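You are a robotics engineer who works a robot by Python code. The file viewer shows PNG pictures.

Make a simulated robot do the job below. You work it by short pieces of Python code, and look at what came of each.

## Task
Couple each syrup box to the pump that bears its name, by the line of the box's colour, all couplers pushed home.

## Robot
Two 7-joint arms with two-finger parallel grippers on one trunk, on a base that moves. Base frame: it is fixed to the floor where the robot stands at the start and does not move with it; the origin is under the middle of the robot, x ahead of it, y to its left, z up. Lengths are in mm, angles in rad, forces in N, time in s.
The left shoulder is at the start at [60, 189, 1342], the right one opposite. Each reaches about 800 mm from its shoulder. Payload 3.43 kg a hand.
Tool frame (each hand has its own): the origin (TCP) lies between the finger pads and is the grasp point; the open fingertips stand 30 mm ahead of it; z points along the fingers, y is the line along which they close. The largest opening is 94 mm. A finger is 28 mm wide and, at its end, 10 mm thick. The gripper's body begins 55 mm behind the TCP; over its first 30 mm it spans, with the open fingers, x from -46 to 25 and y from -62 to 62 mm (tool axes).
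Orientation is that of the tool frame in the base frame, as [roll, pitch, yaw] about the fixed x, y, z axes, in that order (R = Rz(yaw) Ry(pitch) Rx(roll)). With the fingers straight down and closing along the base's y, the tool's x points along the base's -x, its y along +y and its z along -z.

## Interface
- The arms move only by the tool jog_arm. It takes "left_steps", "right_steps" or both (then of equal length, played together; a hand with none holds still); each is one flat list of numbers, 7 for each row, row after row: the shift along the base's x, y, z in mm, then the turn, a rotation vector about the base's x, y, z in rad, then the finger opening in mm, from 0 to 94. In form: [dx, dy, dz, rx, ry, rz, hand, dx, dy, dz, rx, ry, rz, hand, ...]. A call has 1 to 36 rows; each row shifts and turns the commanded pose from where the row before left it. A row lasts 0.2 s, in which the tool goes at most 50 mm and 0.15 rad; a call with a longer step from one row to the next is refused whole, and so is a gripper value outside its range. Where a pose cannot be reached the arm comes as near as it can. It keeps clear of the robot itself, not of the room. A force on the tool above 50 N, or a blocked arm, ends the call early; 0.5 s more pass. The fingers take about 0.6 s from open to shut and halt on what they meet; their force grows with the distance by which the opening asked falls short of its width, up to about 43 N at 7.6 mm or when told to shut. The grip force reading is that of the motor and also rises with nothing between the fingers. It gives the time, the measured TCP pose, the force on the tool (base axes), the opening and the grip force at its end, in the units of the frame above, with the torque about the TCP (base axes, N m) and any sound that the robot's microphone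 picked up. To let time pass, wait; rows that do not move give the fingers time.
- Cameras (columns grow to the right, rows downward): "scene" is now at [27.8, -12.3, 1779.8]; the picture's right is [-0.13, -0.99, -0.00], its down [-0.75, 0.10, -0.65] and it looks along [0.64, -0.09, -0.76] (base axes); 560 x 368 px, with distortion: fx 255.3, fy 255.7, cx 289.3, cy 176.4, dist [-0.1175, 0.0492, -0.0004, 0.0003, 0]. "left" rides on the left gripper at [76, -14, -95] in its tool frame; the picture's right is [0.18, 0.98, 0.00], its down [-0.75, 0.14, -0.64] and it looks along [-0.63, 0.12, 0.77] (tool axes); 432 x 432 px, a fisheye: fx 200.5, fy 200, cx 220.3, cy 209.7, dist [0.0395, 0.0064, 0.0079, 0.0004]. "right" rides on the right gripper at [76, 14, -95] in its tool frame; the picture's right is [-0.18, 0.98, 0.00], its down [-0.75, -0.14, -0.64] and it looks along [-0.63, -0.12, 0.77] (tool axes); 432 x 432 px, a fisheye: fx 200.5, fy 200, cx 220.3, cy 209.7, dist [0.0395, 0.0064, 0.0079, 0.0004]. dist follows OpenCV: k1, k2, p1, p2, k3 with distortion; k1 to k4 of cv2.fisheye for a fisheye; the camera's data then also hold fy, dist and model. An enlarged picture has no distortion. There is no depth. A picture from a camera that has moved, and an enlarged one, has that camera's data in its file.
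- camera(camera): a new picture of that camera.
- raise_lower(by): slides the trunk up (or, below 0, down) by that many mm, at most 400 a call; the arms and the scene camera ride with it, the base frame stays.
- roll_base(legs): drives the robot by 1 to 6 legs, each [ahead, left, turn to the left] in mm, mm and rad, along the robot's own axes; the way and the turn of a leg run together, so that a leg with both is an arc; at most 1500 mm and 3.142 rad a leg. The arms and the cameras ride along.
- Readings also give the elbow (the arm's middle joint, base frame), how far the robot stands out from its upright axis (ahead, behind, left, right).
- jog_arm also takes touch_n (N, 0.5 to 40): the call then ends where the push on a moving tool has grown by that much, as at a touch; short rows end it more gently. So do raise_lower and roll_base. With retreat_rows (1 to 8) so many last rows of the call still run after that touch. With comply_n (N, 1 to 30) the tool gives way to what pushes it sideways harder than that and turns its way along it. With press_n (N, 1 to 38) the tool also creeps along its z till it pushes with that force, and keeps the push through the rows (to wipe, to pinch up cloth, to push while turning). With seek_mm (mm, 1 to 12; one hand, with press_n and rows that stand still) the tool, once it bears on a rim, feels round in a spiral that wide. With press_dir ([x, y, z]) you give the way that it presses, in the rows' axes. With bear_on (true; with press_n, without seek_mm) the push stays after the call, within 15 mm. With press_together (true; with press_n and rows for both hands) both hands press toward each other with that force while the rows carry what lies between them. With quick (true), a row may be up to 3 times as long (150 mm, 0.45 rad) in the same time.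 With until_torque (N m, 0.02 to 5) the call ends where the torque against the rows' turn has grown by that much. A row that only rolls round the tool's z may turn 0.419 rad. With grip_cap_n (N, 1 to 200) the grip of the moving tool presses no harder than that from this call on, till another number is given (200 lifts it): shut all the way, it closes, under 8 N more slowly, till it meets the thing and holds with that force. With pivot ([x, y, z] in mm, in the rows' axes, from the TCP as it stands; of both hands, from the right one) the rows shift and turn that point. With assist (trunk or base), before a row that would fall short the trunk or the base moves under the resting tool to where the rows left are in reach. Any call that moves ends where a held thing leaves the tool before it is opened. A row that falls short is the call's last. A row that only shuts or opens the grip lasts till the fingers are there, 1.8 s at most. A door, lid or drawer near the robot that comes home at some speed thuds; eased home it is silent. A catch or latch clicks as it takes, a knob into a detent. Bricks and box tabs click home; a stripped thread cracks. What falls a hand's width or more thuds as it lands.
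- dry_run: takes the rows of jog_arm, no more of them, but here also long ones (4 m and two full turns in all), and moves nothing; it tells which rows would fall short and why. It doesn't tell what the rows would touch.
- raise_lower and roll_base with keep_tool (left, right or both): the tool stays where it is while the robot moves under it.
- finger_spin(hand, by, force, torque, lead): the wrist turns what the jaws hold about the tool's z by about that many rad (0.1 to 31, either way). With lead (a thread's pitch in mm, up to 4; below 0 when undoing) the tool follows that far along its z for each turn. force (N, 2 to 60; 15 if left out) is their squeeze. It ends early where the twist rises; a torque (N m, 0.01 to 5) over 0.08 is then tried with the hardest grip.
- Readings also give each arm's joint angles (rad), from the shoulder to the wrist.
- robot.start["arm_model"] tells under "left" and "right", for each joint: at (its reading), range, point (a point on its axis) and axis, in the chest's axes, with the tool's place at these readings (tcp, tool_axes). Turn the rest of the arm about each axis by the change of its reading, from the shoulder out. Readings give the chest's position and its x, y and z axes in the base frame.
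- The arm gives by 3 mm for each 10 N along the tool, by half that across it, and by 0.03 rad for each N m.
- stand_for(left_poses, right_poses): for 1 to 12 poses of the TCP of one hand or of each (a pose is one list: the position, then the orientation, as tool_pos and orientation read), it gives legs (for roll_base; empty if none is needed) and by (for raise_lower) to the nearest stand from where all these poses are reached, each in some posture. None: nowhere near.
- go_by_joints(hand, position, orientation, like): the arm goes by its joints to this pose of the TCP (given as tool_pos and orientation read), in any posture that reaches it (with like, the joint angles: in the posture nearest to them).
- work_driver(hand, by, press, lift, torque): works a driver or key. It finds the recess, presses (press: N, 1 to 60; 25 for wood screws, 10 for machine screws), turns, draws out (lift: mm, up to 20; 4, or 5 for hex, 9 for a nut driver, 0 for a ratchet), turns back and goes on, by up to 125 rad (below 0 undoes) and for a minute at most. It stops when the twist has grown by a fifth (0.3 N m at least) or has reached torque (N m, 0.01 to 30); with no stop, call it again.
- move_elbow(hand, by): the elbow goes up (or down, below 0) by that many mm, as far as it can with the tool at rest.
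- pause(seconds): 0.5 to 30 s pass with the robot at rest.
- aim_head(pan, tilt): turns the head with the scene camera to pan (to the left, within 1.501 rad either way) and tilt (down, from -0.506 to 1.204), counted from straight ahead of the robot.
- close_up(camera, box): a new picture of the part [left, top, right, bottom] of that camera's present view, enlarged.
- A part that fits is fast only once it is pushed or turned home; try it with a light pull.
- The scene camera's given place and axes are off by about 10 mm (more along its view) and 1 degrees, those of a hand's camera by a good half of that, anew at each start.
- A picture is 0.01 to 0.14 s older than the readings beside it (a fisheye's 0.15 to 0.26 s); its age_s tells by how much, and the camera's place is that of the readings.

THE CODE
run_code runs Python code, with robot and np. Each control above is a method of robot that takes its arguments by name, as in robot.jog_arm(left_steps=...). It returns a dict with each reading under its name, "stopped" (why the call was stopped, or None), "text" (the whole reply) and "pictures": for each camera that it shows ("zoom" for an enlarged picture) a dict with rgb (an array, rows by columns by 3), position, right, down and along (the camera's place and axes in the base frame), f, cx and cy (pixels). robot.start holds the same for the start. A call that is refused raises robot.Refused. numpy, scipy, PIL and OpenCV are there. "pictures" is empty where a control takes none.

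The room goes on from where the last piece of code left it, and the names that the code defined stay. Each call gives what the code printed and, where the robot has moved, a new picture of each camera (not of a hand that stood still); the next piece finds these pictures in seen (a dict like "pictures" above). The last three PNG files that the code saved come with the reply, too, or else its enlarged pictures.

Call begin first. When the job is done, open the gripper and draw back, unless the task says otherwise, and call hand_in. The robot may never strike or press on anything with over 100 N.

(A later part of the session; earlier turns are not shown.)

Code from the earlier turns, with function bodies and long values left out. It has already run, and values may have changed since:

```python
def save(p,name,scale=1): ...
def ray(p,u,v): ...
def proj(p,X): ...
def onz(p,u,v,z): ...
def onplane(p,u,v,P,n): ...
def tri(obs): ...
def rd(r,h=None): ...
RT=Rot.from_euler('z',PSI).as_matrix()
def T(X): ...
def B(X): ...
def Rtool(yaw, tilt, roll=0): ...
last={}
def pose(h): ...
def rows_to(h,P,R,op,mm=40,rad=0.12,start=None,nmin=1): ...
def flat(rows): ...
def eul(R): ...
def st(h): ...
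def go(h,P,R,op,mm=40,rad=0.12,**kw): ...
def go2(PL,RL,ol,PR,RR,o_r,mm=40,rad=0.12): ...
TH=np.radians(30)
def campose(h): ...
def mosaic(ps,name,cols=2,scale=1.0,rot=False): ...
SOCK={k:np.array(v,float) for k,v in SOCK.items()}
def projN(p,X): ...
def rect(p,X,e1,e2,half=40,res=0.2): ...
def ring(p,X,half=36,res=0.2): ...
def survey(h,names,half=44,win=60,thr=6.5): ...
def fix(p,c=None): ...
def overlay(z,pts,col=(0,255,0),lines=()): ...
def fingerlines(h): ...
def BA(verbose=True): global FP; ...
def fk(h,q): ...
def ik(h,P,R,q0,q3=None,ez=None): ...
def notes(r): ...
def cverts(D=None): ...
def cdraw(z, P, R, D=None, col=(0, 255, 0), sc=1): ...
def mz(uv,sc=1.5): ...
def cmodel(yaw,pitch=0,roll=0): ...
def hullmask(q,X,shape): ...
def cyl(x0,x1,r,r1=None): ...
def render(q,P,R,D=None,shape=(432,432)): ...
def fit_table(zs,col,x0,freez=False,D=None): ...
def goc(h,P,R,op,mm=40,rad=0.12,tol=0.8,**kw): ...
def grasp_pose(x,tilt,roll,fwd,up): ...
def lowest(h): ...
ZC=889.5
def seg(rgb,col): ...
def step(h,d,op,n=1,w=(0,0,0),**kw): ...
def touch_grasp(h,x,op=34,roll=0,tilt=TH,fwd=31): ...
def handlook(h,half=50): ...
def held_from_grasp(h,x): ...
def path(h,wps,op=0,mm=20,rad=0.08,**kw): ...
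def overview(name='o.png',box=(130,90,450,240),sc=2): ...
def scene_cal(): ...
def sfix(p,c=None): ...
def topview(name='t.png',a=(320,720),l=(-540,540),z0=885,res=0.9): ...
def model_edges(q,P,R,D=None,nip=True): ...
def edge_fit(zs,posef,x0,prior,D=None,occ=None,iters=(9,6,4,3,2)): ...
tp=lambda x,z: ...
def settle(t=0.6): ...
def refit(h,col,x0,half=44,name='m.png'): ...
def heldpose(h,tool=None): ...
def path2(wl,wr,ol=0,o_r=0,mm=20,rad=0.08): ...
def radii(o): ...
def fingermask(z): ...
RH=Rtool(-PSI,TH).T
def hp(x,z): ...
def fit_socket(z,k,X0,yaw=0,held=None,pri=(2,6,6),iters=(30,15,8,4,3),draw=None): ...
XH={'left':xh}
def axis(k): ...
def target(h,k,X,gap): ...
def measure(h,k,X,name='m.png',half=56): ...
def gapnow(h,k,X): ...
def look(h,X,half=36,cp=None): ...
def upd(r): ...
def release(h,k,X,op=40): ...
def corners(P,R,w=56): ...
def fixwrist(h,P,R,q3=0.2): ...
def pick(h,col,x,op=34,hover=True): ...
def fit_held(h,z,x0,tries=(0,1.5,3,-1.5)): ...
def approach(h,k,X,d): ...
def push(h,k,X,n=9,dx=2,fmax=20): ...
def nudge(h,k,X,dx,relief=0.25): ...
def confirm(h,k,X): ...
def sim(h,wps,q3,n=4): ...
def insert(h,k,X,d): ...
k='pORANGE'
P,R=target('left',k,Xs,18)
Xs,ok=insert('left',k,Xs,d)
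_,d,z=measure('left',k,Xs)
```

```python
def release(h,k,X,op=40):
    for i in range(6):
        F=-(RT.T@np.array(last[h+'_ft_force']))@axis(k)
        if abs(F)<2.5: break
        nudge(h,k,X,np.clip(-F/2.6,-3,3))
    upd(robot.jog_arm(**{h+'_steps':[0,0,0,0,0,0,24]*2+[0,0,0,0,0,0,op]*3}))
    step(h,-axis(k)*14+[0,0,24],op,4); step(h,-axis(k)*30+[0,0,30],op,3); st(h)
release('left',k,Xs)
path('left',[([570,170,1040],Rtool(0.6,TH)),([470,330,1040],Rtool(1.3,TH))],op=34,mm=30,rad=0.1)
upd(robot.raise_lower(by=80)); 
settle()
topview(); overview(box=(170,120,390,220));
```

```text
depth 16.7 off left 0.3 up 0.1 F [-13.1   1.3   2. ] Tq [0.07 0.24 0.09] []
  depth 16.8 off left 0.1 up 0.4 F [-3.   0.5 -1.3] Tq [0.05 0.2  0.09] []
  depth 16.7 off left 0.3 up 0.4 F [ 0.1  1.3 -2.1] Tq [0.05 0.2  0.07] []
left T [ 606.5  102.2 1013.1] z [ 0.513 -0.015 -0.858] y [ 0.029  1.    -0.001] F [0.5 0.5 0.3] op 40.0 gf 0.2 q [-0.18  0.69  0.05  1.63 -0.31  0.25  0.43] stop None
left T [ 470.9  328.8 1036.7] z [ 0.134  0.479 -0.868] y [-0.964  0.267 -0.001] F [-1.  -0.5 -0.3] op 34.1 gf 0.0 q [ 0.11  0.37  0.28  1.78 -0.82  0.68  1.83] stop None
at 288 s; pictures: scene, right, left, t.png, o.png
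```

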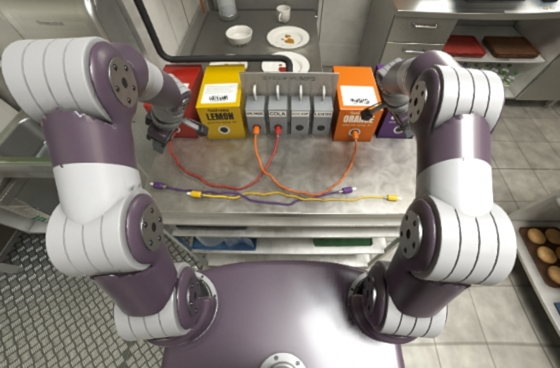

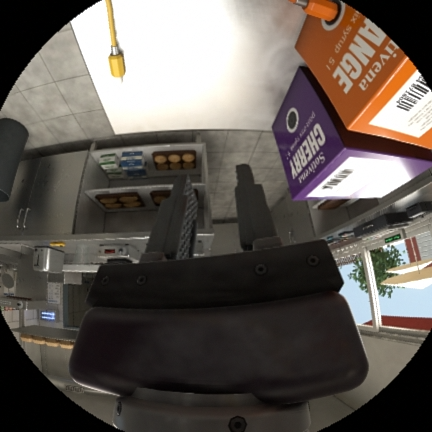

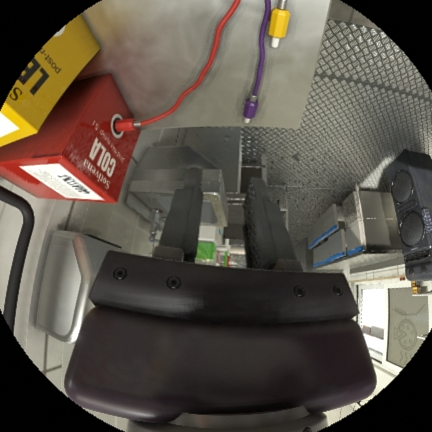

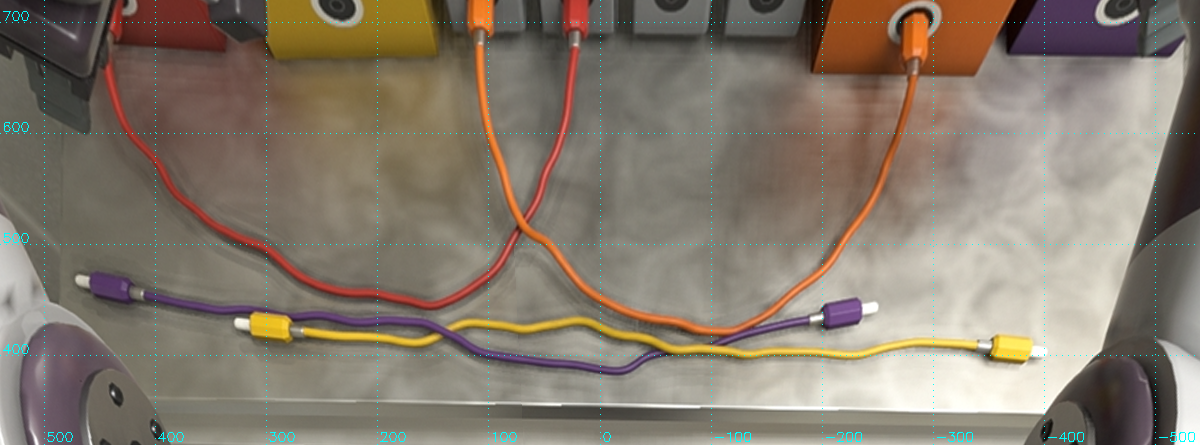

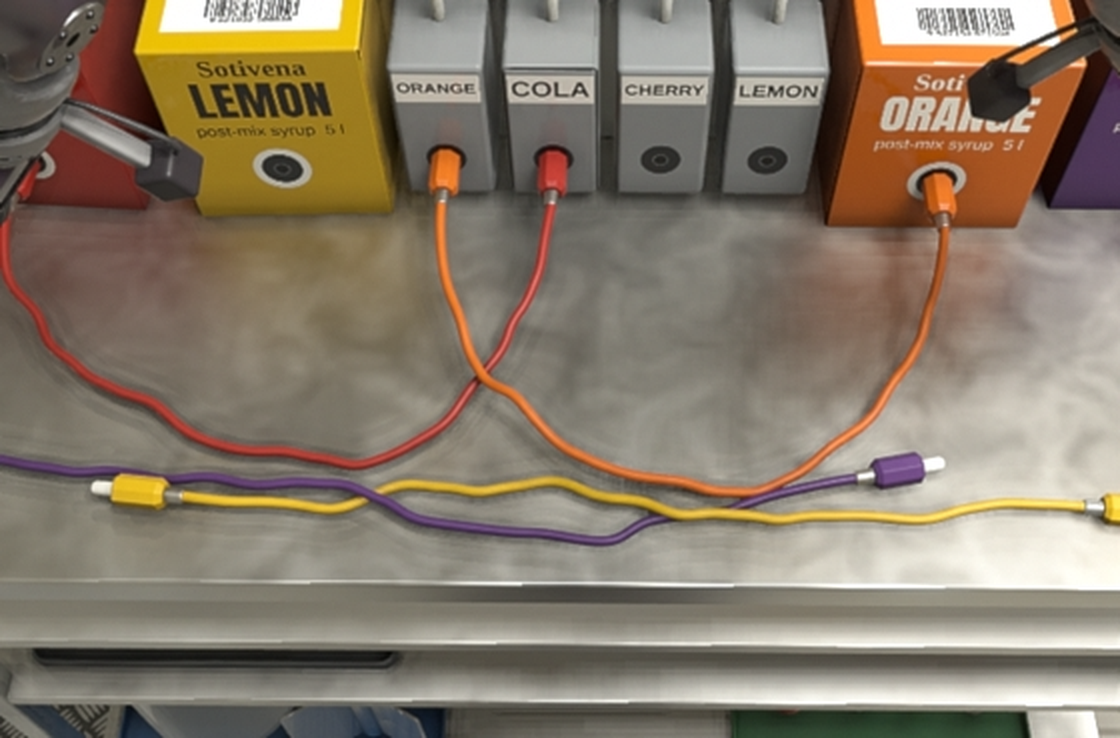

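```python
upd(robot.raise_lower(by=-50))
xl=np.array([463,456,1.38])
P,R=grasp_pose(xl,TH,0,31,24+75)
path('left',[(P,R)],op=34,mm=25,rad=0.1)
xl,z=refit('left','purple',xl)
P,R=grasp_pose(xl,TH,0,31,22); print(robot.dry_run(left_steps=flat(rows_to('left',B(P),R,34,mm=10)))['text'])
```

```text
left T [458.9 428.2 989.2] z [ 0.096  0.485 -0.869] y [-0.981  0.193 -0.001] F [0.1 0.2 0.2] op 34.1 gf 0.0 q [ 0.36  0.55  0.37  1.66 -1.05  0.51  1.94] stop None
fit [460.101 454.886   1.39 ] [460.708 454.366   1.371 889.425] 0.46 73
every row is in reach
at 291 s; pictures: scene, right, left, m.png
```

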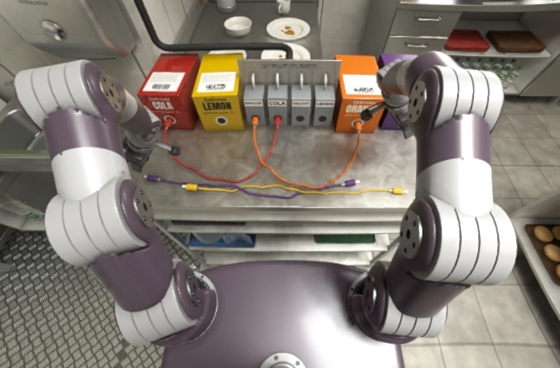

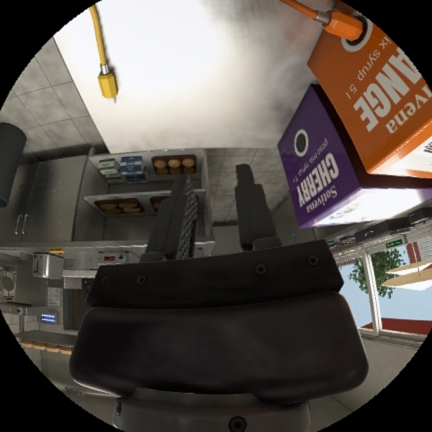

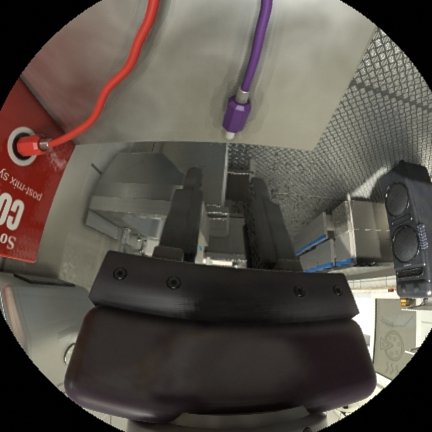

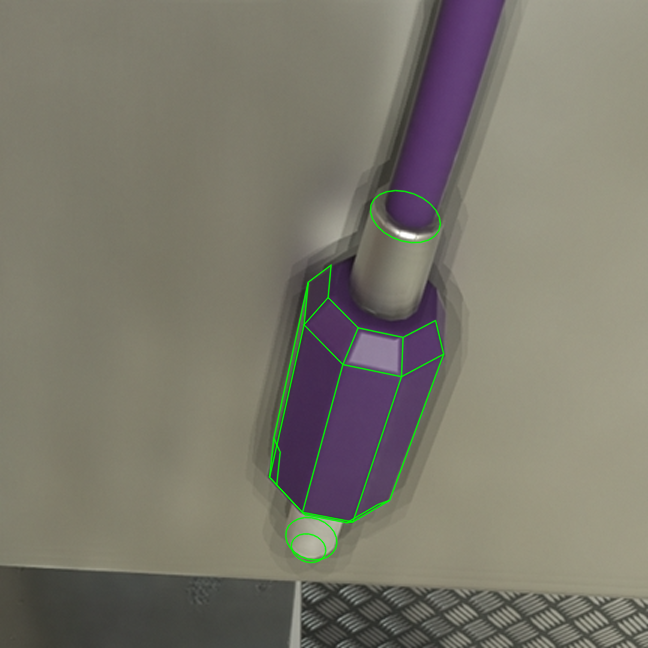

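```python
def pick(h,col,x,op=34,fwd=31.5):
    P,R=grasp_pose(x,TH,0,fwd,24+26); go(h,P,R,op,mm=15); st(h)
    x,z=refit(h,col,x,50,name='m0.png')
    if not touch_grasp(h,x,op,fwd=fwd): print('no grasp'); return None
    settle()
    z=handlook(h); p,R=pose(h)
    x0=np.r_[RH.T@(R.T@(B([x[0],x[1],ZC])-p)),0,0,0]; x0[1]=0; print('expected',x0)
    XH[h]=fit_held(h,z,x0); save(cdraw(z,*hp(XH[h],z),sc=2),'m2.png'); return x
xl=pick('left','purple',xl)
xr=np.array([405,-387,-1.62])
P,R=grasp_pose(xr,TH,0,31,24+75)
path('right',[(P,R)],op=34,mm=25,rad=0.1)
xr,z=refit('right','yellow',xr)
P,R=grasp_pose(xr,TH,0,31,22); print(robot.dry_run(right_steps=flat(rows_to('right',B(P),R,34,mm=10)))['text'])
```

```text
left T [453.4 423.4 937.5] z [ 0.098  0.495 -0.863] y [-0.981  0.192 -0.001] F [ 0.1 -0.3 -0.4] op 34.1 gf 0.1 q [ 0.35  0.59  0.52  1.57 -1.26  0.47  2.19] stop None
fit [458.291 456.571   1.445] [461.078 455.665   1.36  889.475] 0.43 72
STOP stopped in row 11 (left hand): the force on the tool changed by as much as was asked; the commanded pose now l
left T [454.6 424.6 912.7] z [ 0.105  0.487 -0.867] y [-0.977  0.212  0.001] F [ 0.6 -0.4  0.4] op 34.1 gf 0.1 q [ 0.36  0.64  0.57  1.51 -1.33  0.45  2.24] stop stopped in row 11 (left hand): the force on the tool changed by as much as was asked; the commanded pose now lies on the row's line, as far along as the tool got
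lowest 879.7007908040805
left T [454.2 425.6 913.2] z [ 0.109  0.487 -0.867] y [-0.977  0.212 -0.003] F [0.1 0.4 0.1] op 19.2 gf 42.6 q [ 0.36  0.63  0.58  1.51 -1.34  0.44  2.25] stop None
expected [ 30.876   0.    -23.652   0.      0.      0.   ]
    [ 31.163   0.187 -21.638  -0.013   0.061   0.012] 1.0 28
    [ 31.127   0.235 -21.58   -0.012   0.069   0.013] 1.02 27
    [ 31.102   0.202 -21.576  -0.012   0.065   0.012] 1.06 28
    [ 31.057   0.485 -24.085   0.078   0.065  -0.005] 0.55 21
held [ 31.057   0.485 -24.085   0.078   0.065  -0.005]
right T [ 405.5 -352.1  989.4] z [-0.028 -0.501 -0.865] y [ 0.999 -0.051 -0.003] F [ 0.  -0.1  0.4] op 34.2 gf 0.2 q [ 0.17  0.1   1.01  1.44 -0.85  0.73  2.14] stop None
fit [ 401.851 -384.225   -1.711] [ 402.376 -384.135   -1.685  889.304] 0.42 75
every row is in reach
at 301 s; pictures: scene, right, left, m0.png, m2.png, m.png
```

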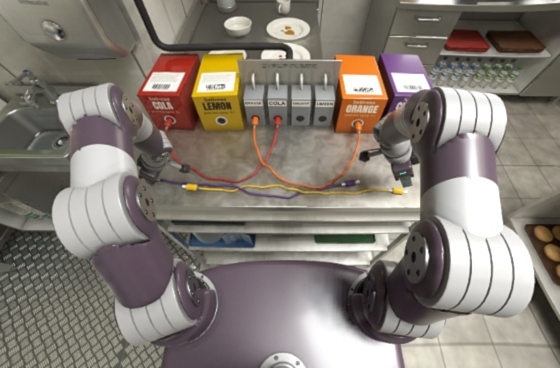

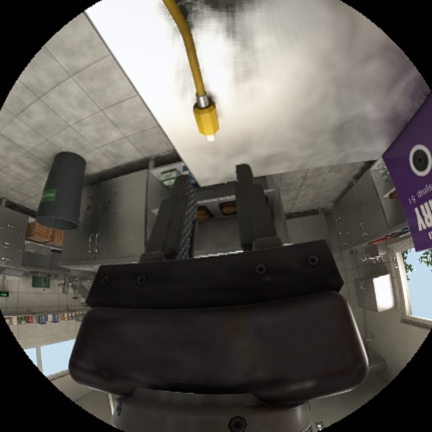

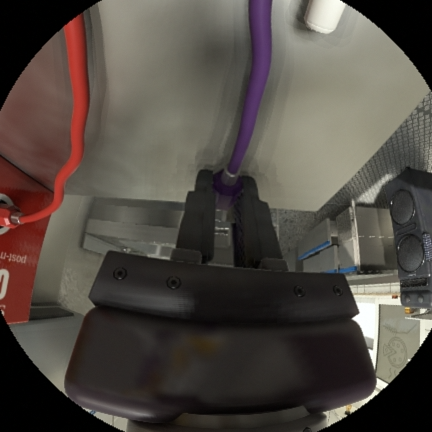

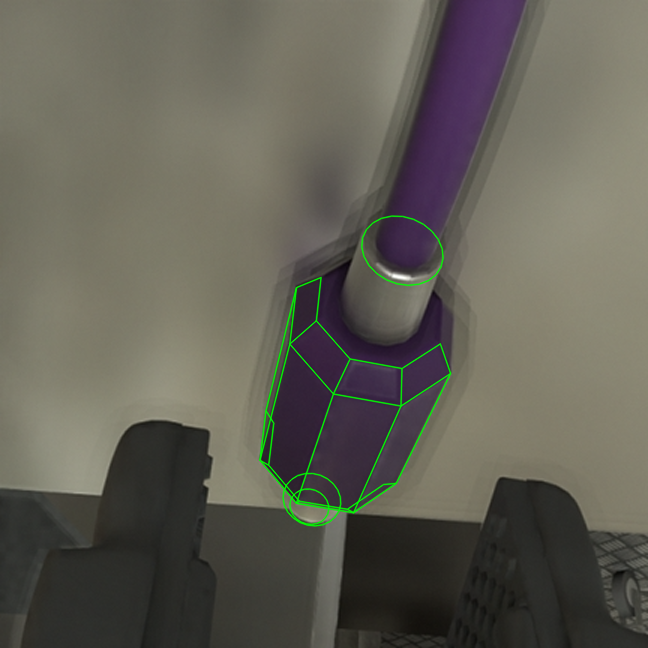

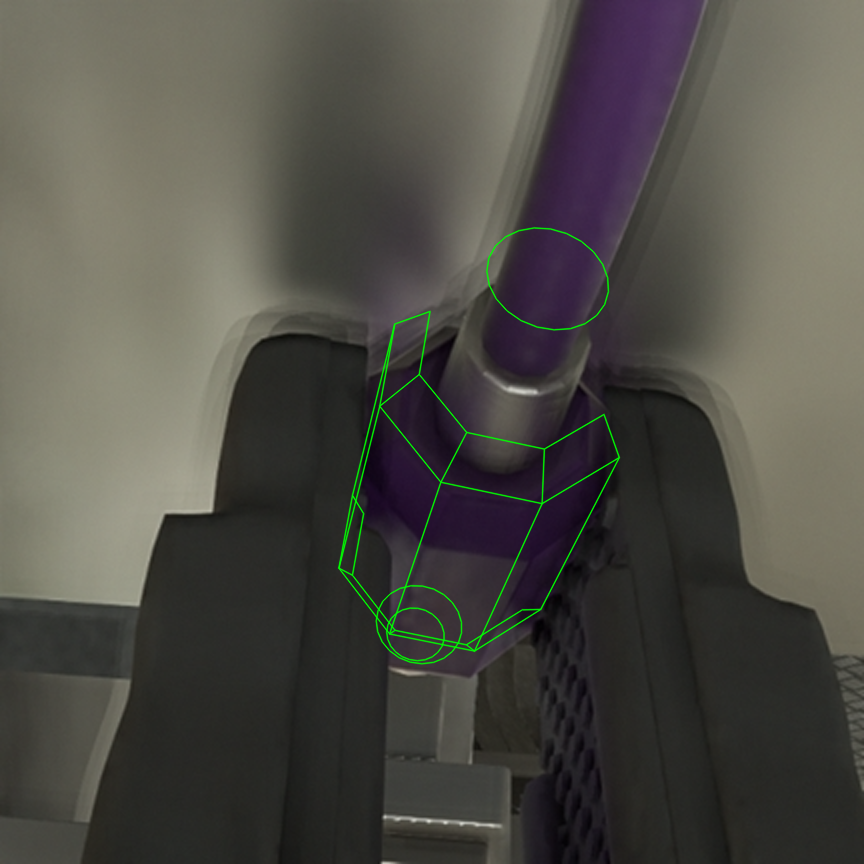

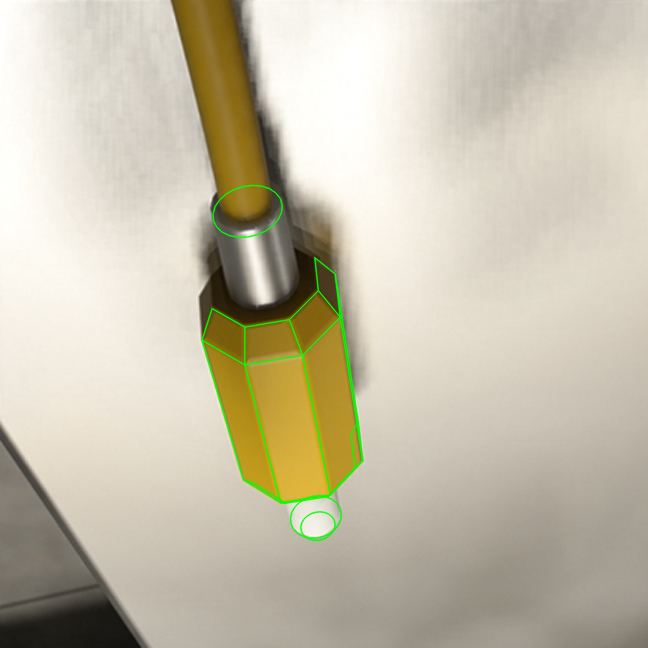

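```python
XH['left']=np.array([31.0,-0.5,-21.6,-0.012,0,0.01])
xr=pick('right','yellow',xr)
pl,Rl=pose('left'); pr,Rr_=pose('right')
path2([([452,418,970],Rl),([445,385,1050],Rtool(1.4,TH))],[([408,-350,950],Rr_),([430,-335,1000],Rtool(-1.55,TH))],mm=15)
settle(); topview();
```

```text
right T [ 406.7 -354.6  938.4] z [-0.058 -0.5   -0.864] y [ 0.993 -0.116  0.001] F [-0.8 -0.6 -0.5] op 34.2 gf 0.1 q [ 0.17  0.23  1.08  1.32 -0.9   0.7   2.28] stop None
fit [ 401.19  -386.785   -1.704] [ 402.307 -385.033   -1.676  890.372] 0.41 75
STOP stopped in row 11 (right hand): the force on the tool changed by as much as was asked; the commanded pose now 
right T [ 403.9 -355.6  912.8] z [-0.052 -0.492 -0.869] y [ 0.994 -0.105 -0.001] F [-0.3 -0.4  0. ] op 34.2 gf 0.0 q [ 0.18  0.29  1.12  1.28 -0.95  0.65  2.32] stop stopped in row 11 (right hand): the force on the tool changed by as much as was asked; the commanded pose now lies on the row's line, as far along as the tool got
lowest 879.7897054717473
right T [ 404.  -356.1  913.6] z [-0.054 -0.492 -0.869] y [ 0.994 -0.106 -0.001] F [-0.2 -0.8  0.5] op 19.0 gf 42.7 q [ 0.18  0.28  1.12  1.28 -0.95  0.65  2.33] stop None
expected [ 29.08    0.    -24.038   0.      0.      0.   ]
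    [ 28.439   0.509 -22.542   0.034   0.025  -0.005] 0.62 28
    [ 27.917   0.533 -22.408   0.03    0.02   -0.004] 0.69 29
    [ 29.18    0.345 -23.019  -0.011   0.006  -0.002] 0.21 22
    [ 29.235   0.56  -22.561   0.063  -0.023  -0.002] 0.34 27
held [ 29.18    0.345 -23.019  -0.011   0.006  -0.002]
left T [ 446.5  384.8 1050. ] z [ 0.09   0.495 -0.864] y [-0.985  0.173 -0.003] F [-0.4  0.6  0.2] op 19.1 gf 43.0 q [ 0.26  0.36  0.36  1.76 -0.9   0.62  1.87] stop None
right T [ 430.2 -335.6 1001.2] z [ 0.01  -0.499 -0.866] y [1.    0.018 0.001] F [-0.2  0.3 -0.3] op 19.0 gf 42.8 q [ 0.11  0.13  0.97  1.39 -0.81  0.76  2.07] stop None
at 313 s; pictures: scene, right, left, m0.png, m2.png, t.png
```

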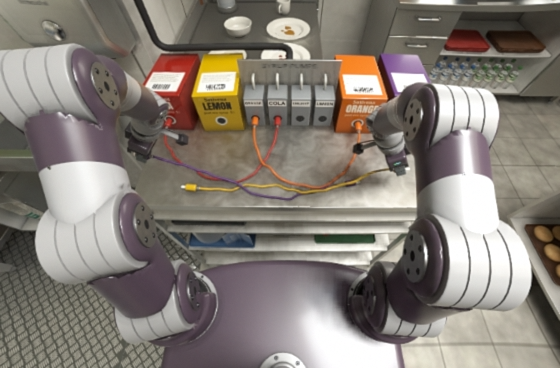

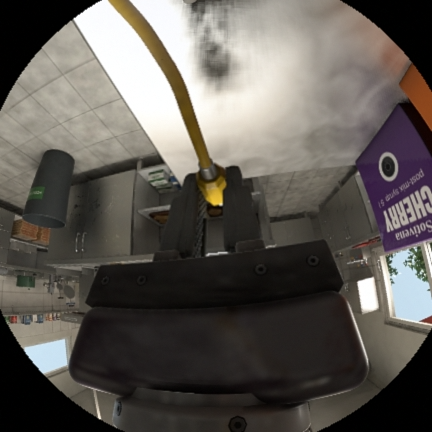

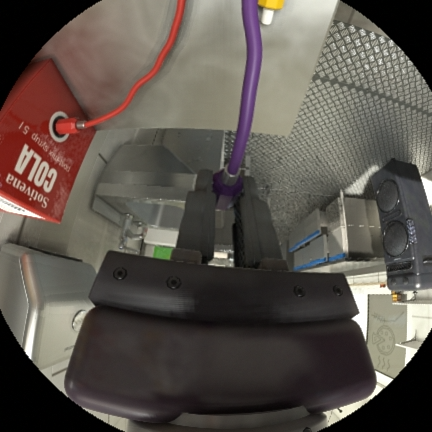

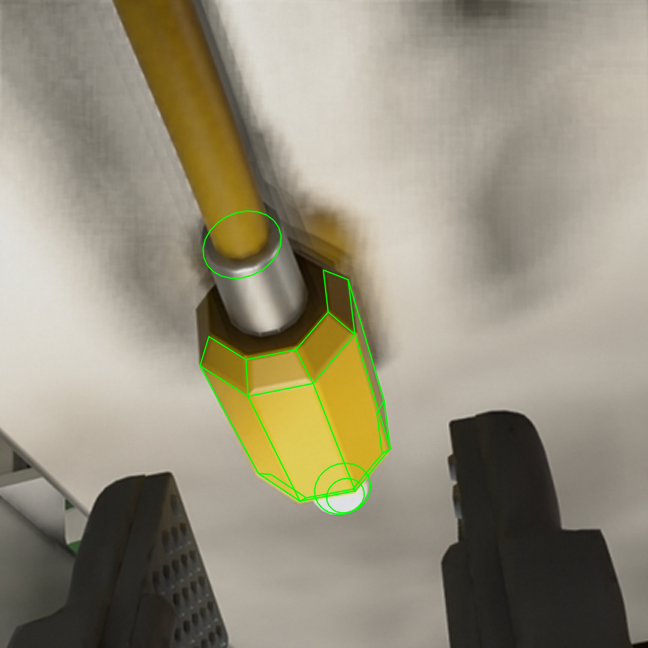

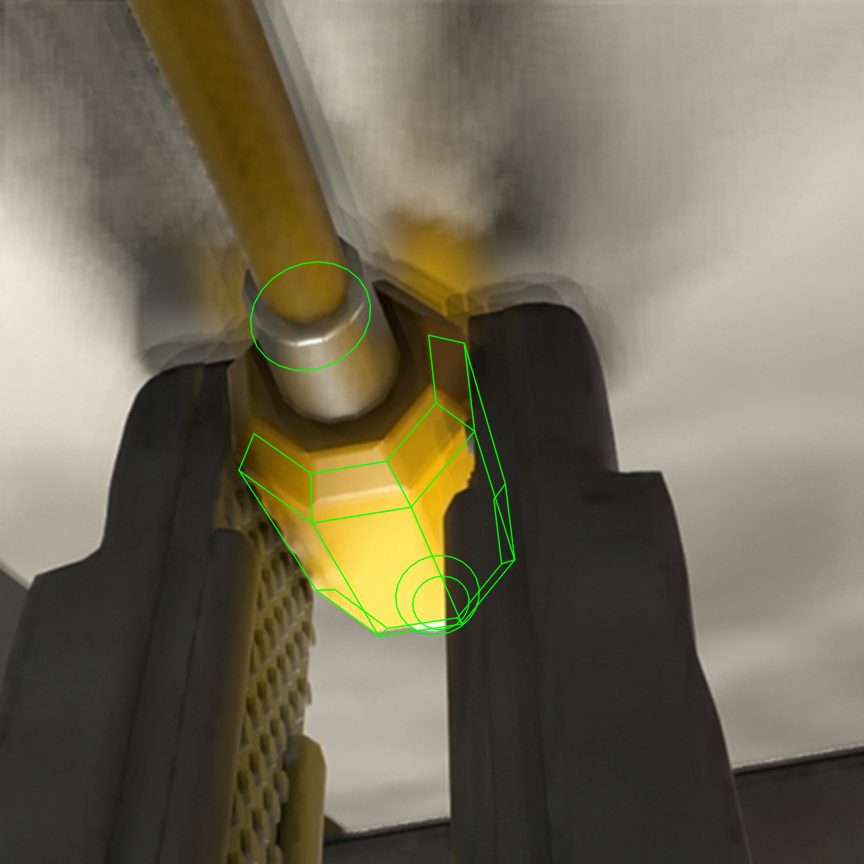

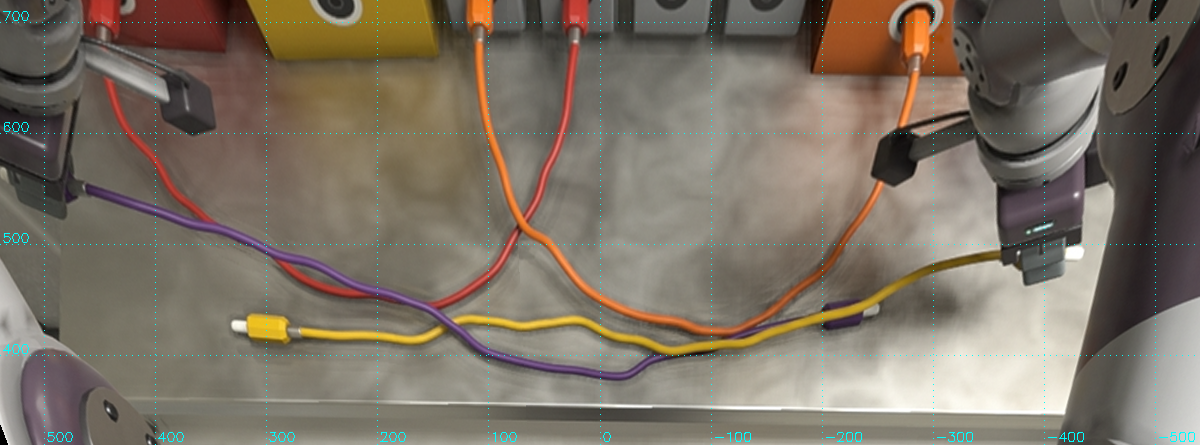

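```python
path('right',[([460,-305,1065],Rtool(-1.4,TH)),([560,-235,1065],Rtool(-0.8,TH))],mm=15,rad=0.08)
settle(); topview();
```

```text
right T [ 558.8 -233.8 1065.1] z [ 0.351 -0.36  -0.864] y [0.716 0.698 0.001] F [ 0.7 -0.3 -0.8] op 19.0 gf 42.8 q [-0.07  0.26  0.73  1.26 -0.68  0.65  1.37] stop None
at 317 s; pictures: scene, right, t.png
```

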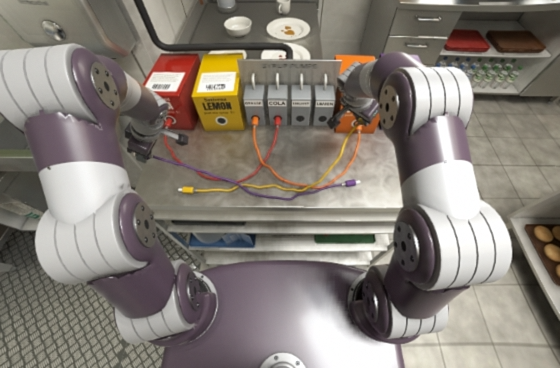

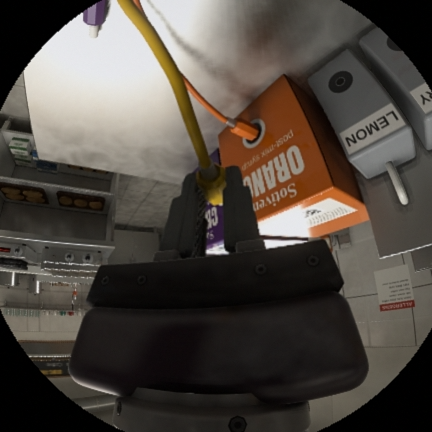

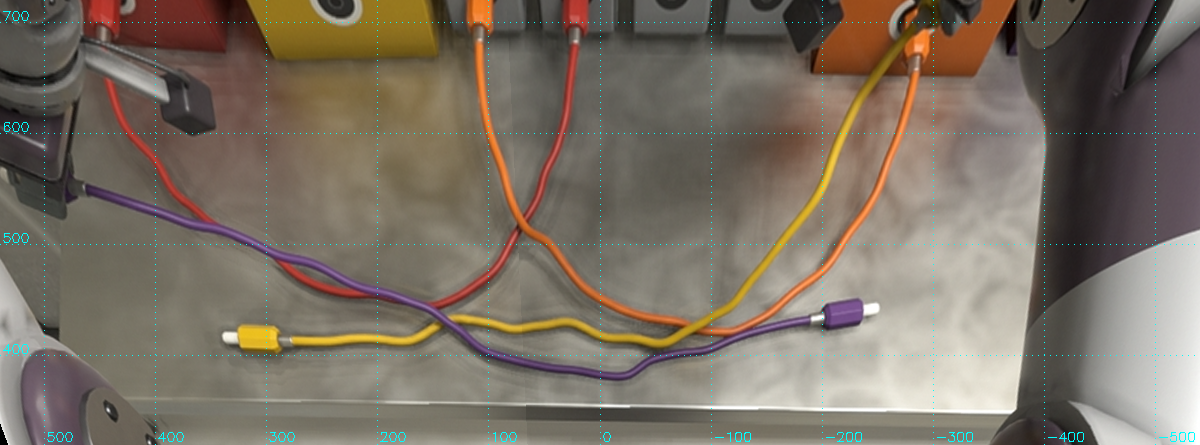

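```python
k='pLEMON'; Xs=SOCK[k].copy()
path('right',[([598,-150,1050],Rtool(-0.6,TH)),([608,-135,990],Rtool(-0.35,TH))],mm=12,rad=0.06)
settle(); topview();
```

```text
right T [ 609.6 -136.7  987.7] z [ 0.471 -0.176 -0.864] y [ 0.347  0.938 -0.001] F [-0.4 -0.3 -0.6] op 19.0 gf 42.6 q [-0.2   0.53  0.71  1.11 -0.7   0.43  1.14] stop None
at 321 s; pictures: scene, right, t.png
```

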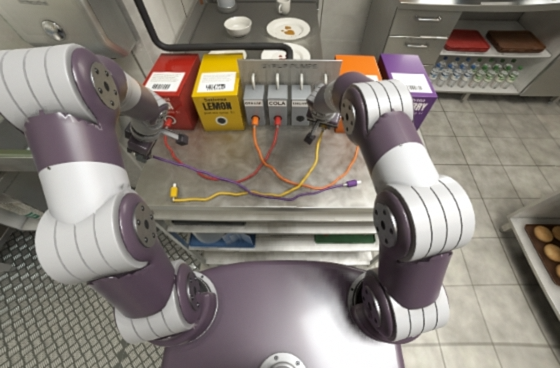

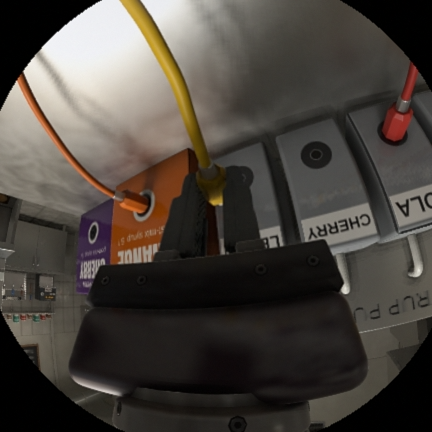

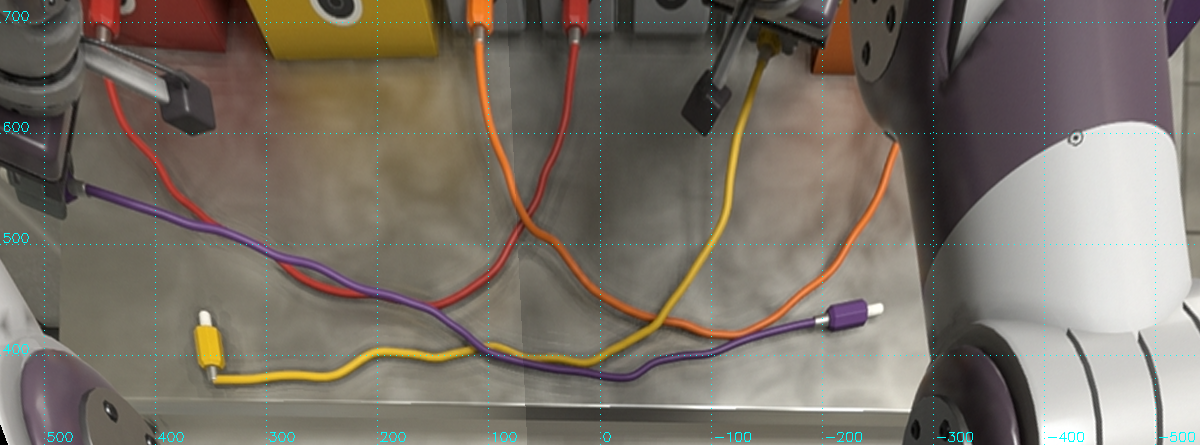

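```python
settle(); z=handlook('right'); 
XH['right']=fit_held('right',z,np.array([28.8,0.45,-22.6,0.03,0.01,-0.004]),tries=(0,0.7,-0.7)); save(cdraw(z,*hp(XH['right'],z),sc=2),'m2.png')
P,R=target('right',k,Xs,13)
path('right',[(P+[0,0,15],Rtool(-0.15,TH)),(P,R)],mm=6,rad=0.04)
Xs,d,z=measure('right',k,Xs)
topview();
```

```text
[ 28.805   0.176 -22.699   0.024  -0.007  -0.001] 0.48 28
    [ 28.958   0.16  -22.751   0.023  -0.002  -0.001] 0.42 27
    [ 28.965   0.183 -22.745   0.023  -0.002  -0.001] 0.43 27
held [ 28.958   0.16  -22.751   0.023  -0.002  -0.001]
right T [ 619.8 -139.3  957.8] z [ 0.478 -0.007 -0.879] y [ 0.014  1.    -0.001] F [-0.4  0.5  0. ] op 19.0 gf 43.5 q [-0.11  0.7   0.48  1.26 -0.3   0.21  0.41] stop None
socket [ 677.1 -139.9  934.9] n 42 res 0.26
gap 12.3 need left -0.8 up 0.7 dir [ 1.    -0.017 -0.003]
at 325 s; pictures: scene, right, m2.png, m.png, t.png
```

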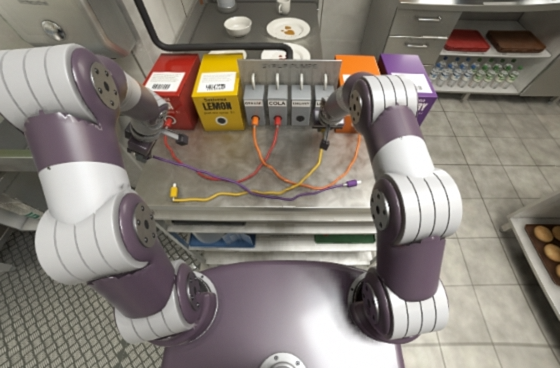

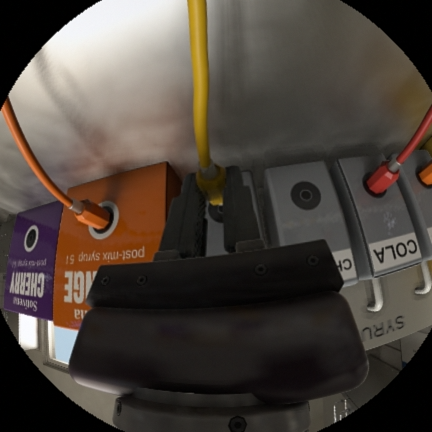

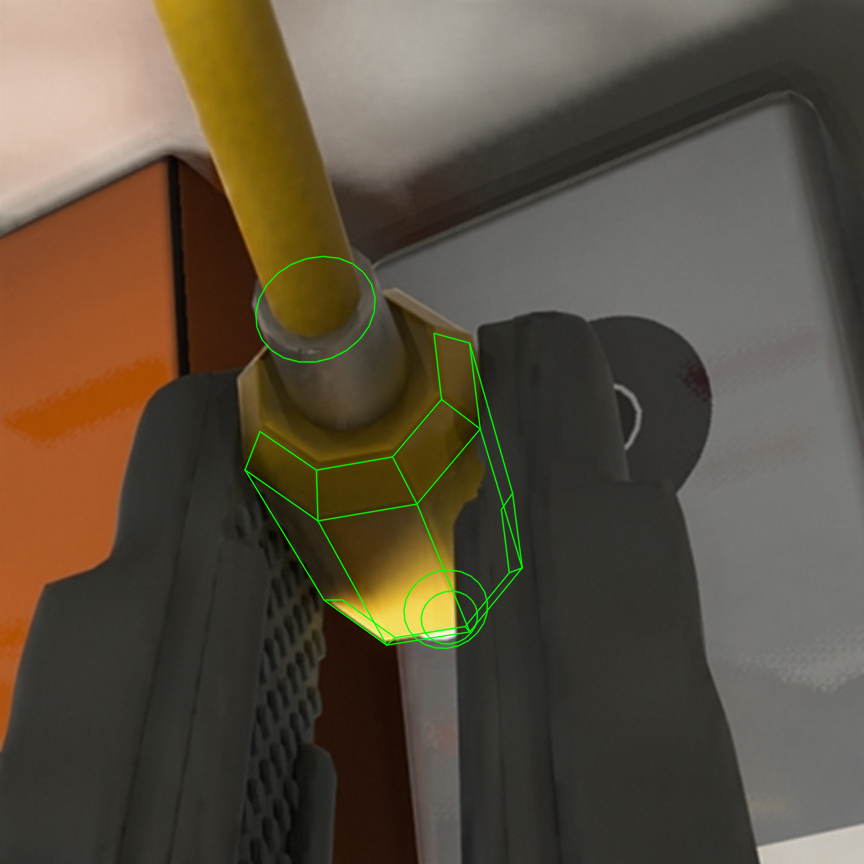

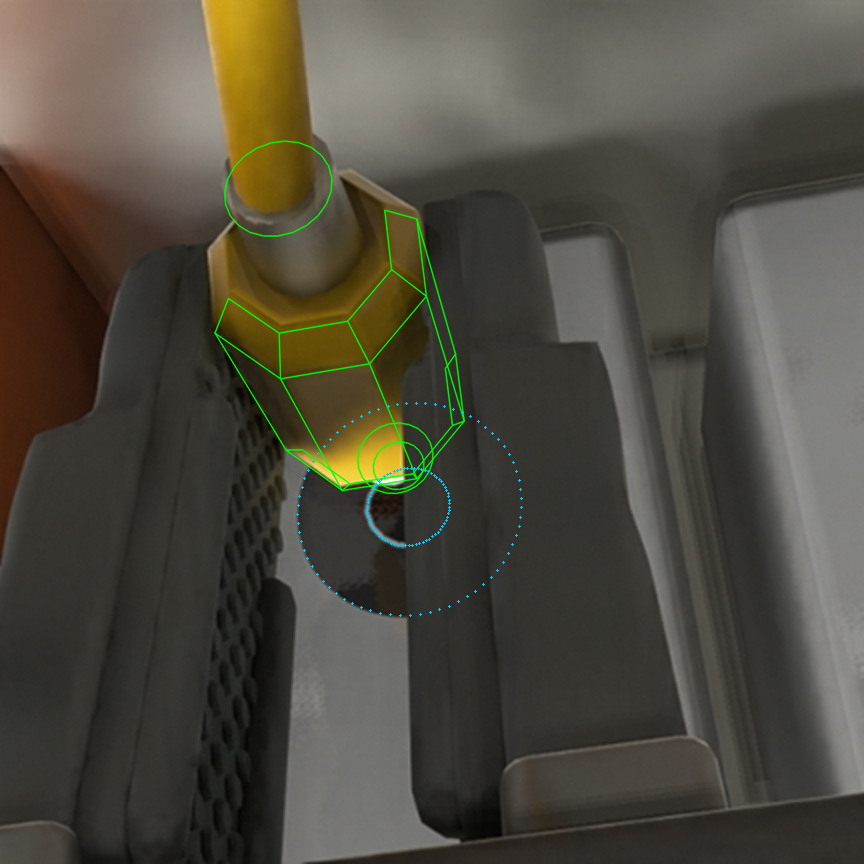

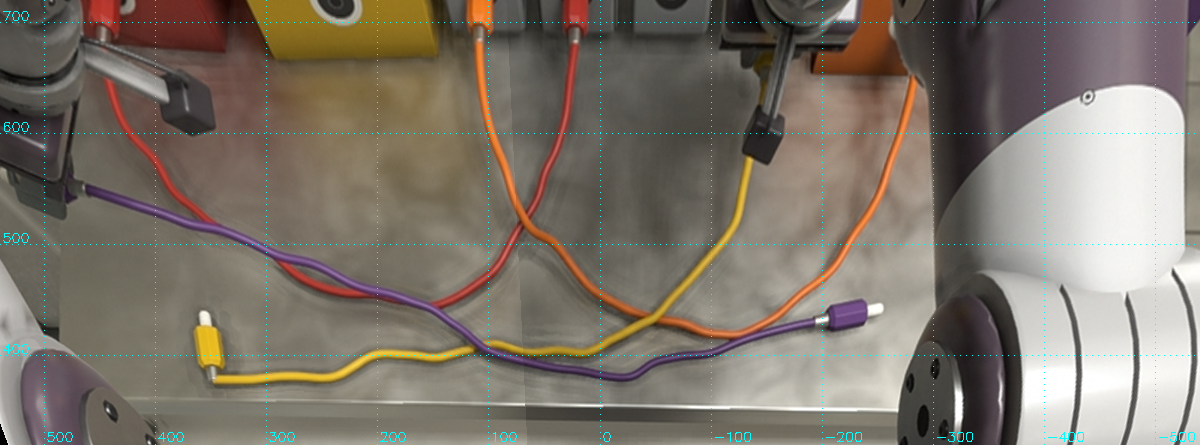

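```python
def confirm(h,k,X):
    for i in range(4):
        if nudge(h,k,X,1.5)>14.5: break
    d0=gapnow(h,k,X)
    for i in range(9):
        if nudge(h,k,X,-2)<-4: break
    print('moved under pull',round(gapnow(h,k,X)-d0,1))
Xs,ok=insert('right',k,Xs,d)
save(look('scene',Xs+[-20,-20,50],36),'s.png',2)
```

```text
socket [ 677.  -139.8  936.2] n 38 res 0.26
gap 11.2 need left -0.3 up -0.3 dir [ 1.    -0.016 -0.003]
socket [ 676.8 -139.9  934.4] n 30 res 0.25
gap 4.3 need left 1.1 up 0.6 dir [ 1.    -0.017 -0.004]
socket [ 676.7 -140.5  936. ] n 27 res 0.29
gap 4.0 need left -0.4 up -0.6 dir [ 1.    -0.016 -0.001]
  depth 6.9 off left 1.4 up -1.0 F [-5.5  2.   0.3] Tq [0.04 0.09 0.  ] []
  depth 8.9 off left -0.2 up 0.3 F [-3.3 -0.5  0.9] Tq [-0.04  0.05 -0.06] []
  depth 10.8 off left 0.3 up 0.4 F [-5.5  1.3  1. ] Tq [0.03 0.05 0.01] []
  depth 12.0 off left 0.6 up -0.2 F [-6.9 -0.4  0.6] Tq [-0.01  0.14 -0.05] []
  depth 12.4 off left 1.9 up -0.7 F [-8.9 -1.2  0.6] Tq [-0.    0.18 -0.05] []
  depth 13.2 off left 1.1 up -0.6 F [-11.3   1.7   1.5] Tq [0.02 0.17 0.02] []
  HEARD snap
  depth 17.3 off left 0.2 up 0.0 F [-10.    1.4   2.1] Tq [0.04 0.15 0.03] [('heard', 'snap')]
snap True
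  depth 17.3 off left -0.2 up -0.7 F [-10.9   2.3   0. ] Tq [0.   0.23 0.  ] []
  depth 17.3 off left -0.2 up -0.6 F [-15.2   1.3  -0.3] Tq [0.08 0.22 0.04] []
  depth 17.3 off left -0.2 up -0.6 F [-15.2   1.3  -0.3] Tq [0.08 0.22 0.04] []
  depth 17.4 off left -0.2 up -0.6 F [-10.1   1.2   0. ] Tq [0.05 0.19 0.02] []
  depth 17.3 off left -0.3 up -0.6 F [-6.9 -0.4 -0.7] Tq [-0.06  0.15 -0.09] []
  depth 17.2 off left -0.1 up -0.7 F [-0.8 -1.  -5. ] Tq [ 0.01  0.16 -0.02] []
  depth 17.4 off left -0.1 up -0.5 F [ 3.3 -1.1 -3.2] Tq [-0.04  0.01 -0.09] []
  depth 16.5 off left 0.7 up 0.8 F [ 5.7 -0.1 -2.2] Tq [ 0.   -0.07  0.  ] []
  depth 16.5 off left 0.7 up 0.8 F [ 5.7 -0.1 -2.2] Tq [ 0.   -0.07  0.  ] []
moved under pull -0.8
at 347 s; pictures: scene, right, m.png, s.png
```

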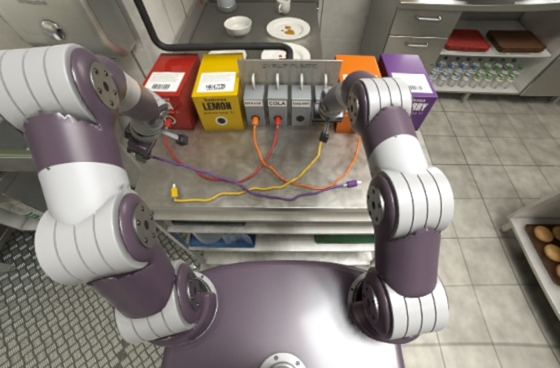

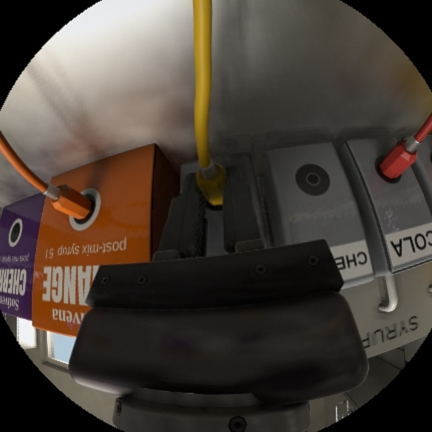

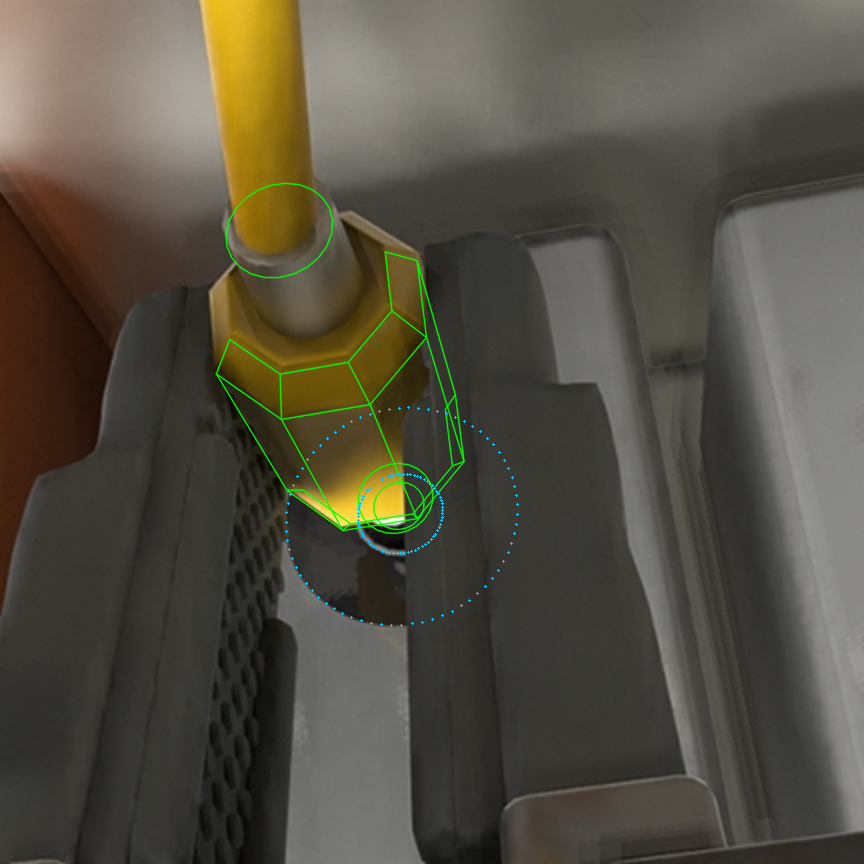

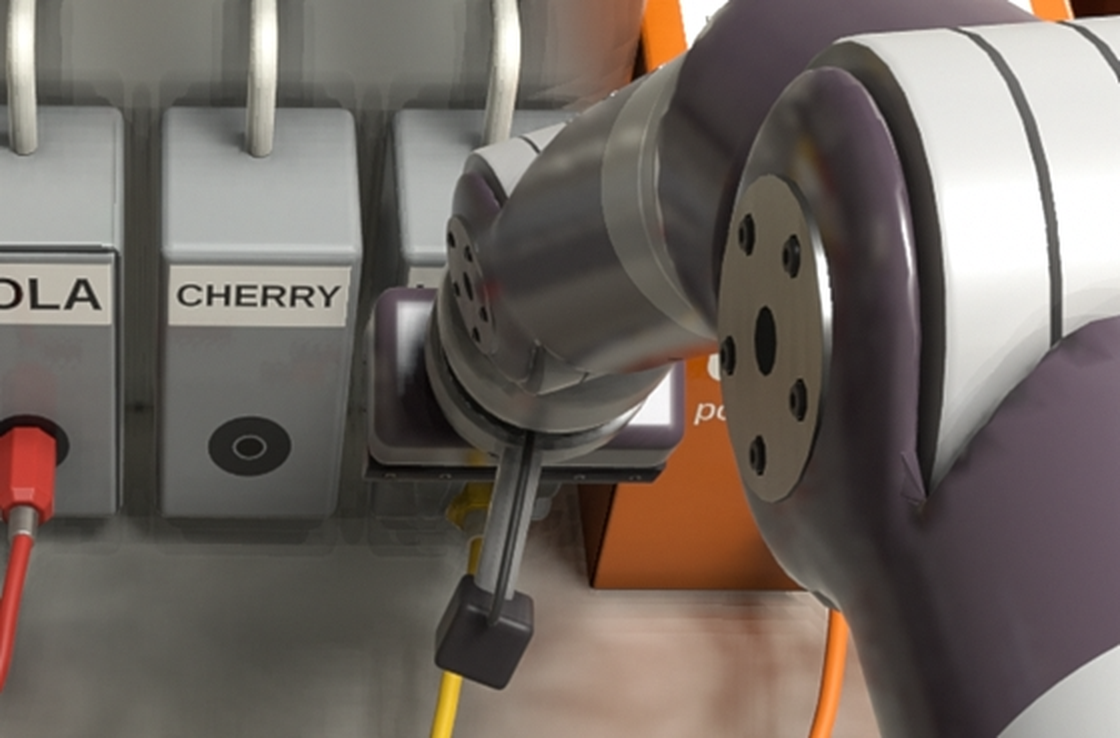

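```python
for i in range(9):
    if nudge('right',k,Xs,2)>14: break
release('right',k,Xs)
xr=np.array([440,-238,-1.43])
P,R=grasp_pose(xr,TH,0,31,24+80)
path('right',[([560,-160,1040],Rtool(-0.6,TH)),(P,R)],op=34,mm=25,rad=0.1)
xr,z=refit('right','purple',xr)
P,R=grasp_pose(xr,TH,0,31,22); print(robot.dry_run(right_steps=flat(rows_to('right',B(P),R,34,mm=10)))['text'])
topview();
```

```text
depth 16.6 off left 0.6 up 0.8 F [2.9 1.1 1.9] Tq [-0.02 -0.13 -0.03] []
  depth 16.5 off left 0.7 up 0.6 F [-0.4 -0.4  2.4] Tq [-0.05 -0.13 -0.05] []
  depth 16.5 off left 0.7 up 0.6 F [-5.1 -1.8  3. ] Tq [-0.03 -0.06 -0.08] []
  depth 16.6 off left 0.8 up 0.6 F [-10.7   1.3   2.1] Tq [0.04 0.1  0.04] []
  depth 16.7 off left 1.1 up -1.1 F [-14.4   1.8   0.6] Tq [-0.03  0.11  0.01] []
  depth 16.7 off left 1.0 up -1.0 F [-7.7  1.1  0.9] Tq [0.08 0.14 0.06] []
  depth 16.6 off left 0.9 up -0.9 F [-0.3 -0.8  0.4] Tq [-0.02 -0.   -0.02] []
right T [ 604.3 -138.8 1014.3] z [ 0.477 -0.01  -0.879] y [ 0.016  1.    -0.002] F [ 0.4 -0.5  0.1] op 40.0 gf 0.0 q [-0.12  0.55  0.46  1.37 -0.24  0.28  0.35] stop None
right T [ 435.6 -208.2  994.2] z [ 0.076 -0.493 -0.867] y [0.99  0.143 0.005] F [-0.4 -0.2  0.2] op 34.1 gf 0.1 q [-0.23  0.15  0.96  1.41 -0.75  0.82  2.23] stop None
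fit [ 436.008 -240.427   -1.421] [ 436.974 -238.574   -1.376  889.941] 0.51 74
every row is in reach
at 363 s; pictures: scene, right, m.png, t.png
```

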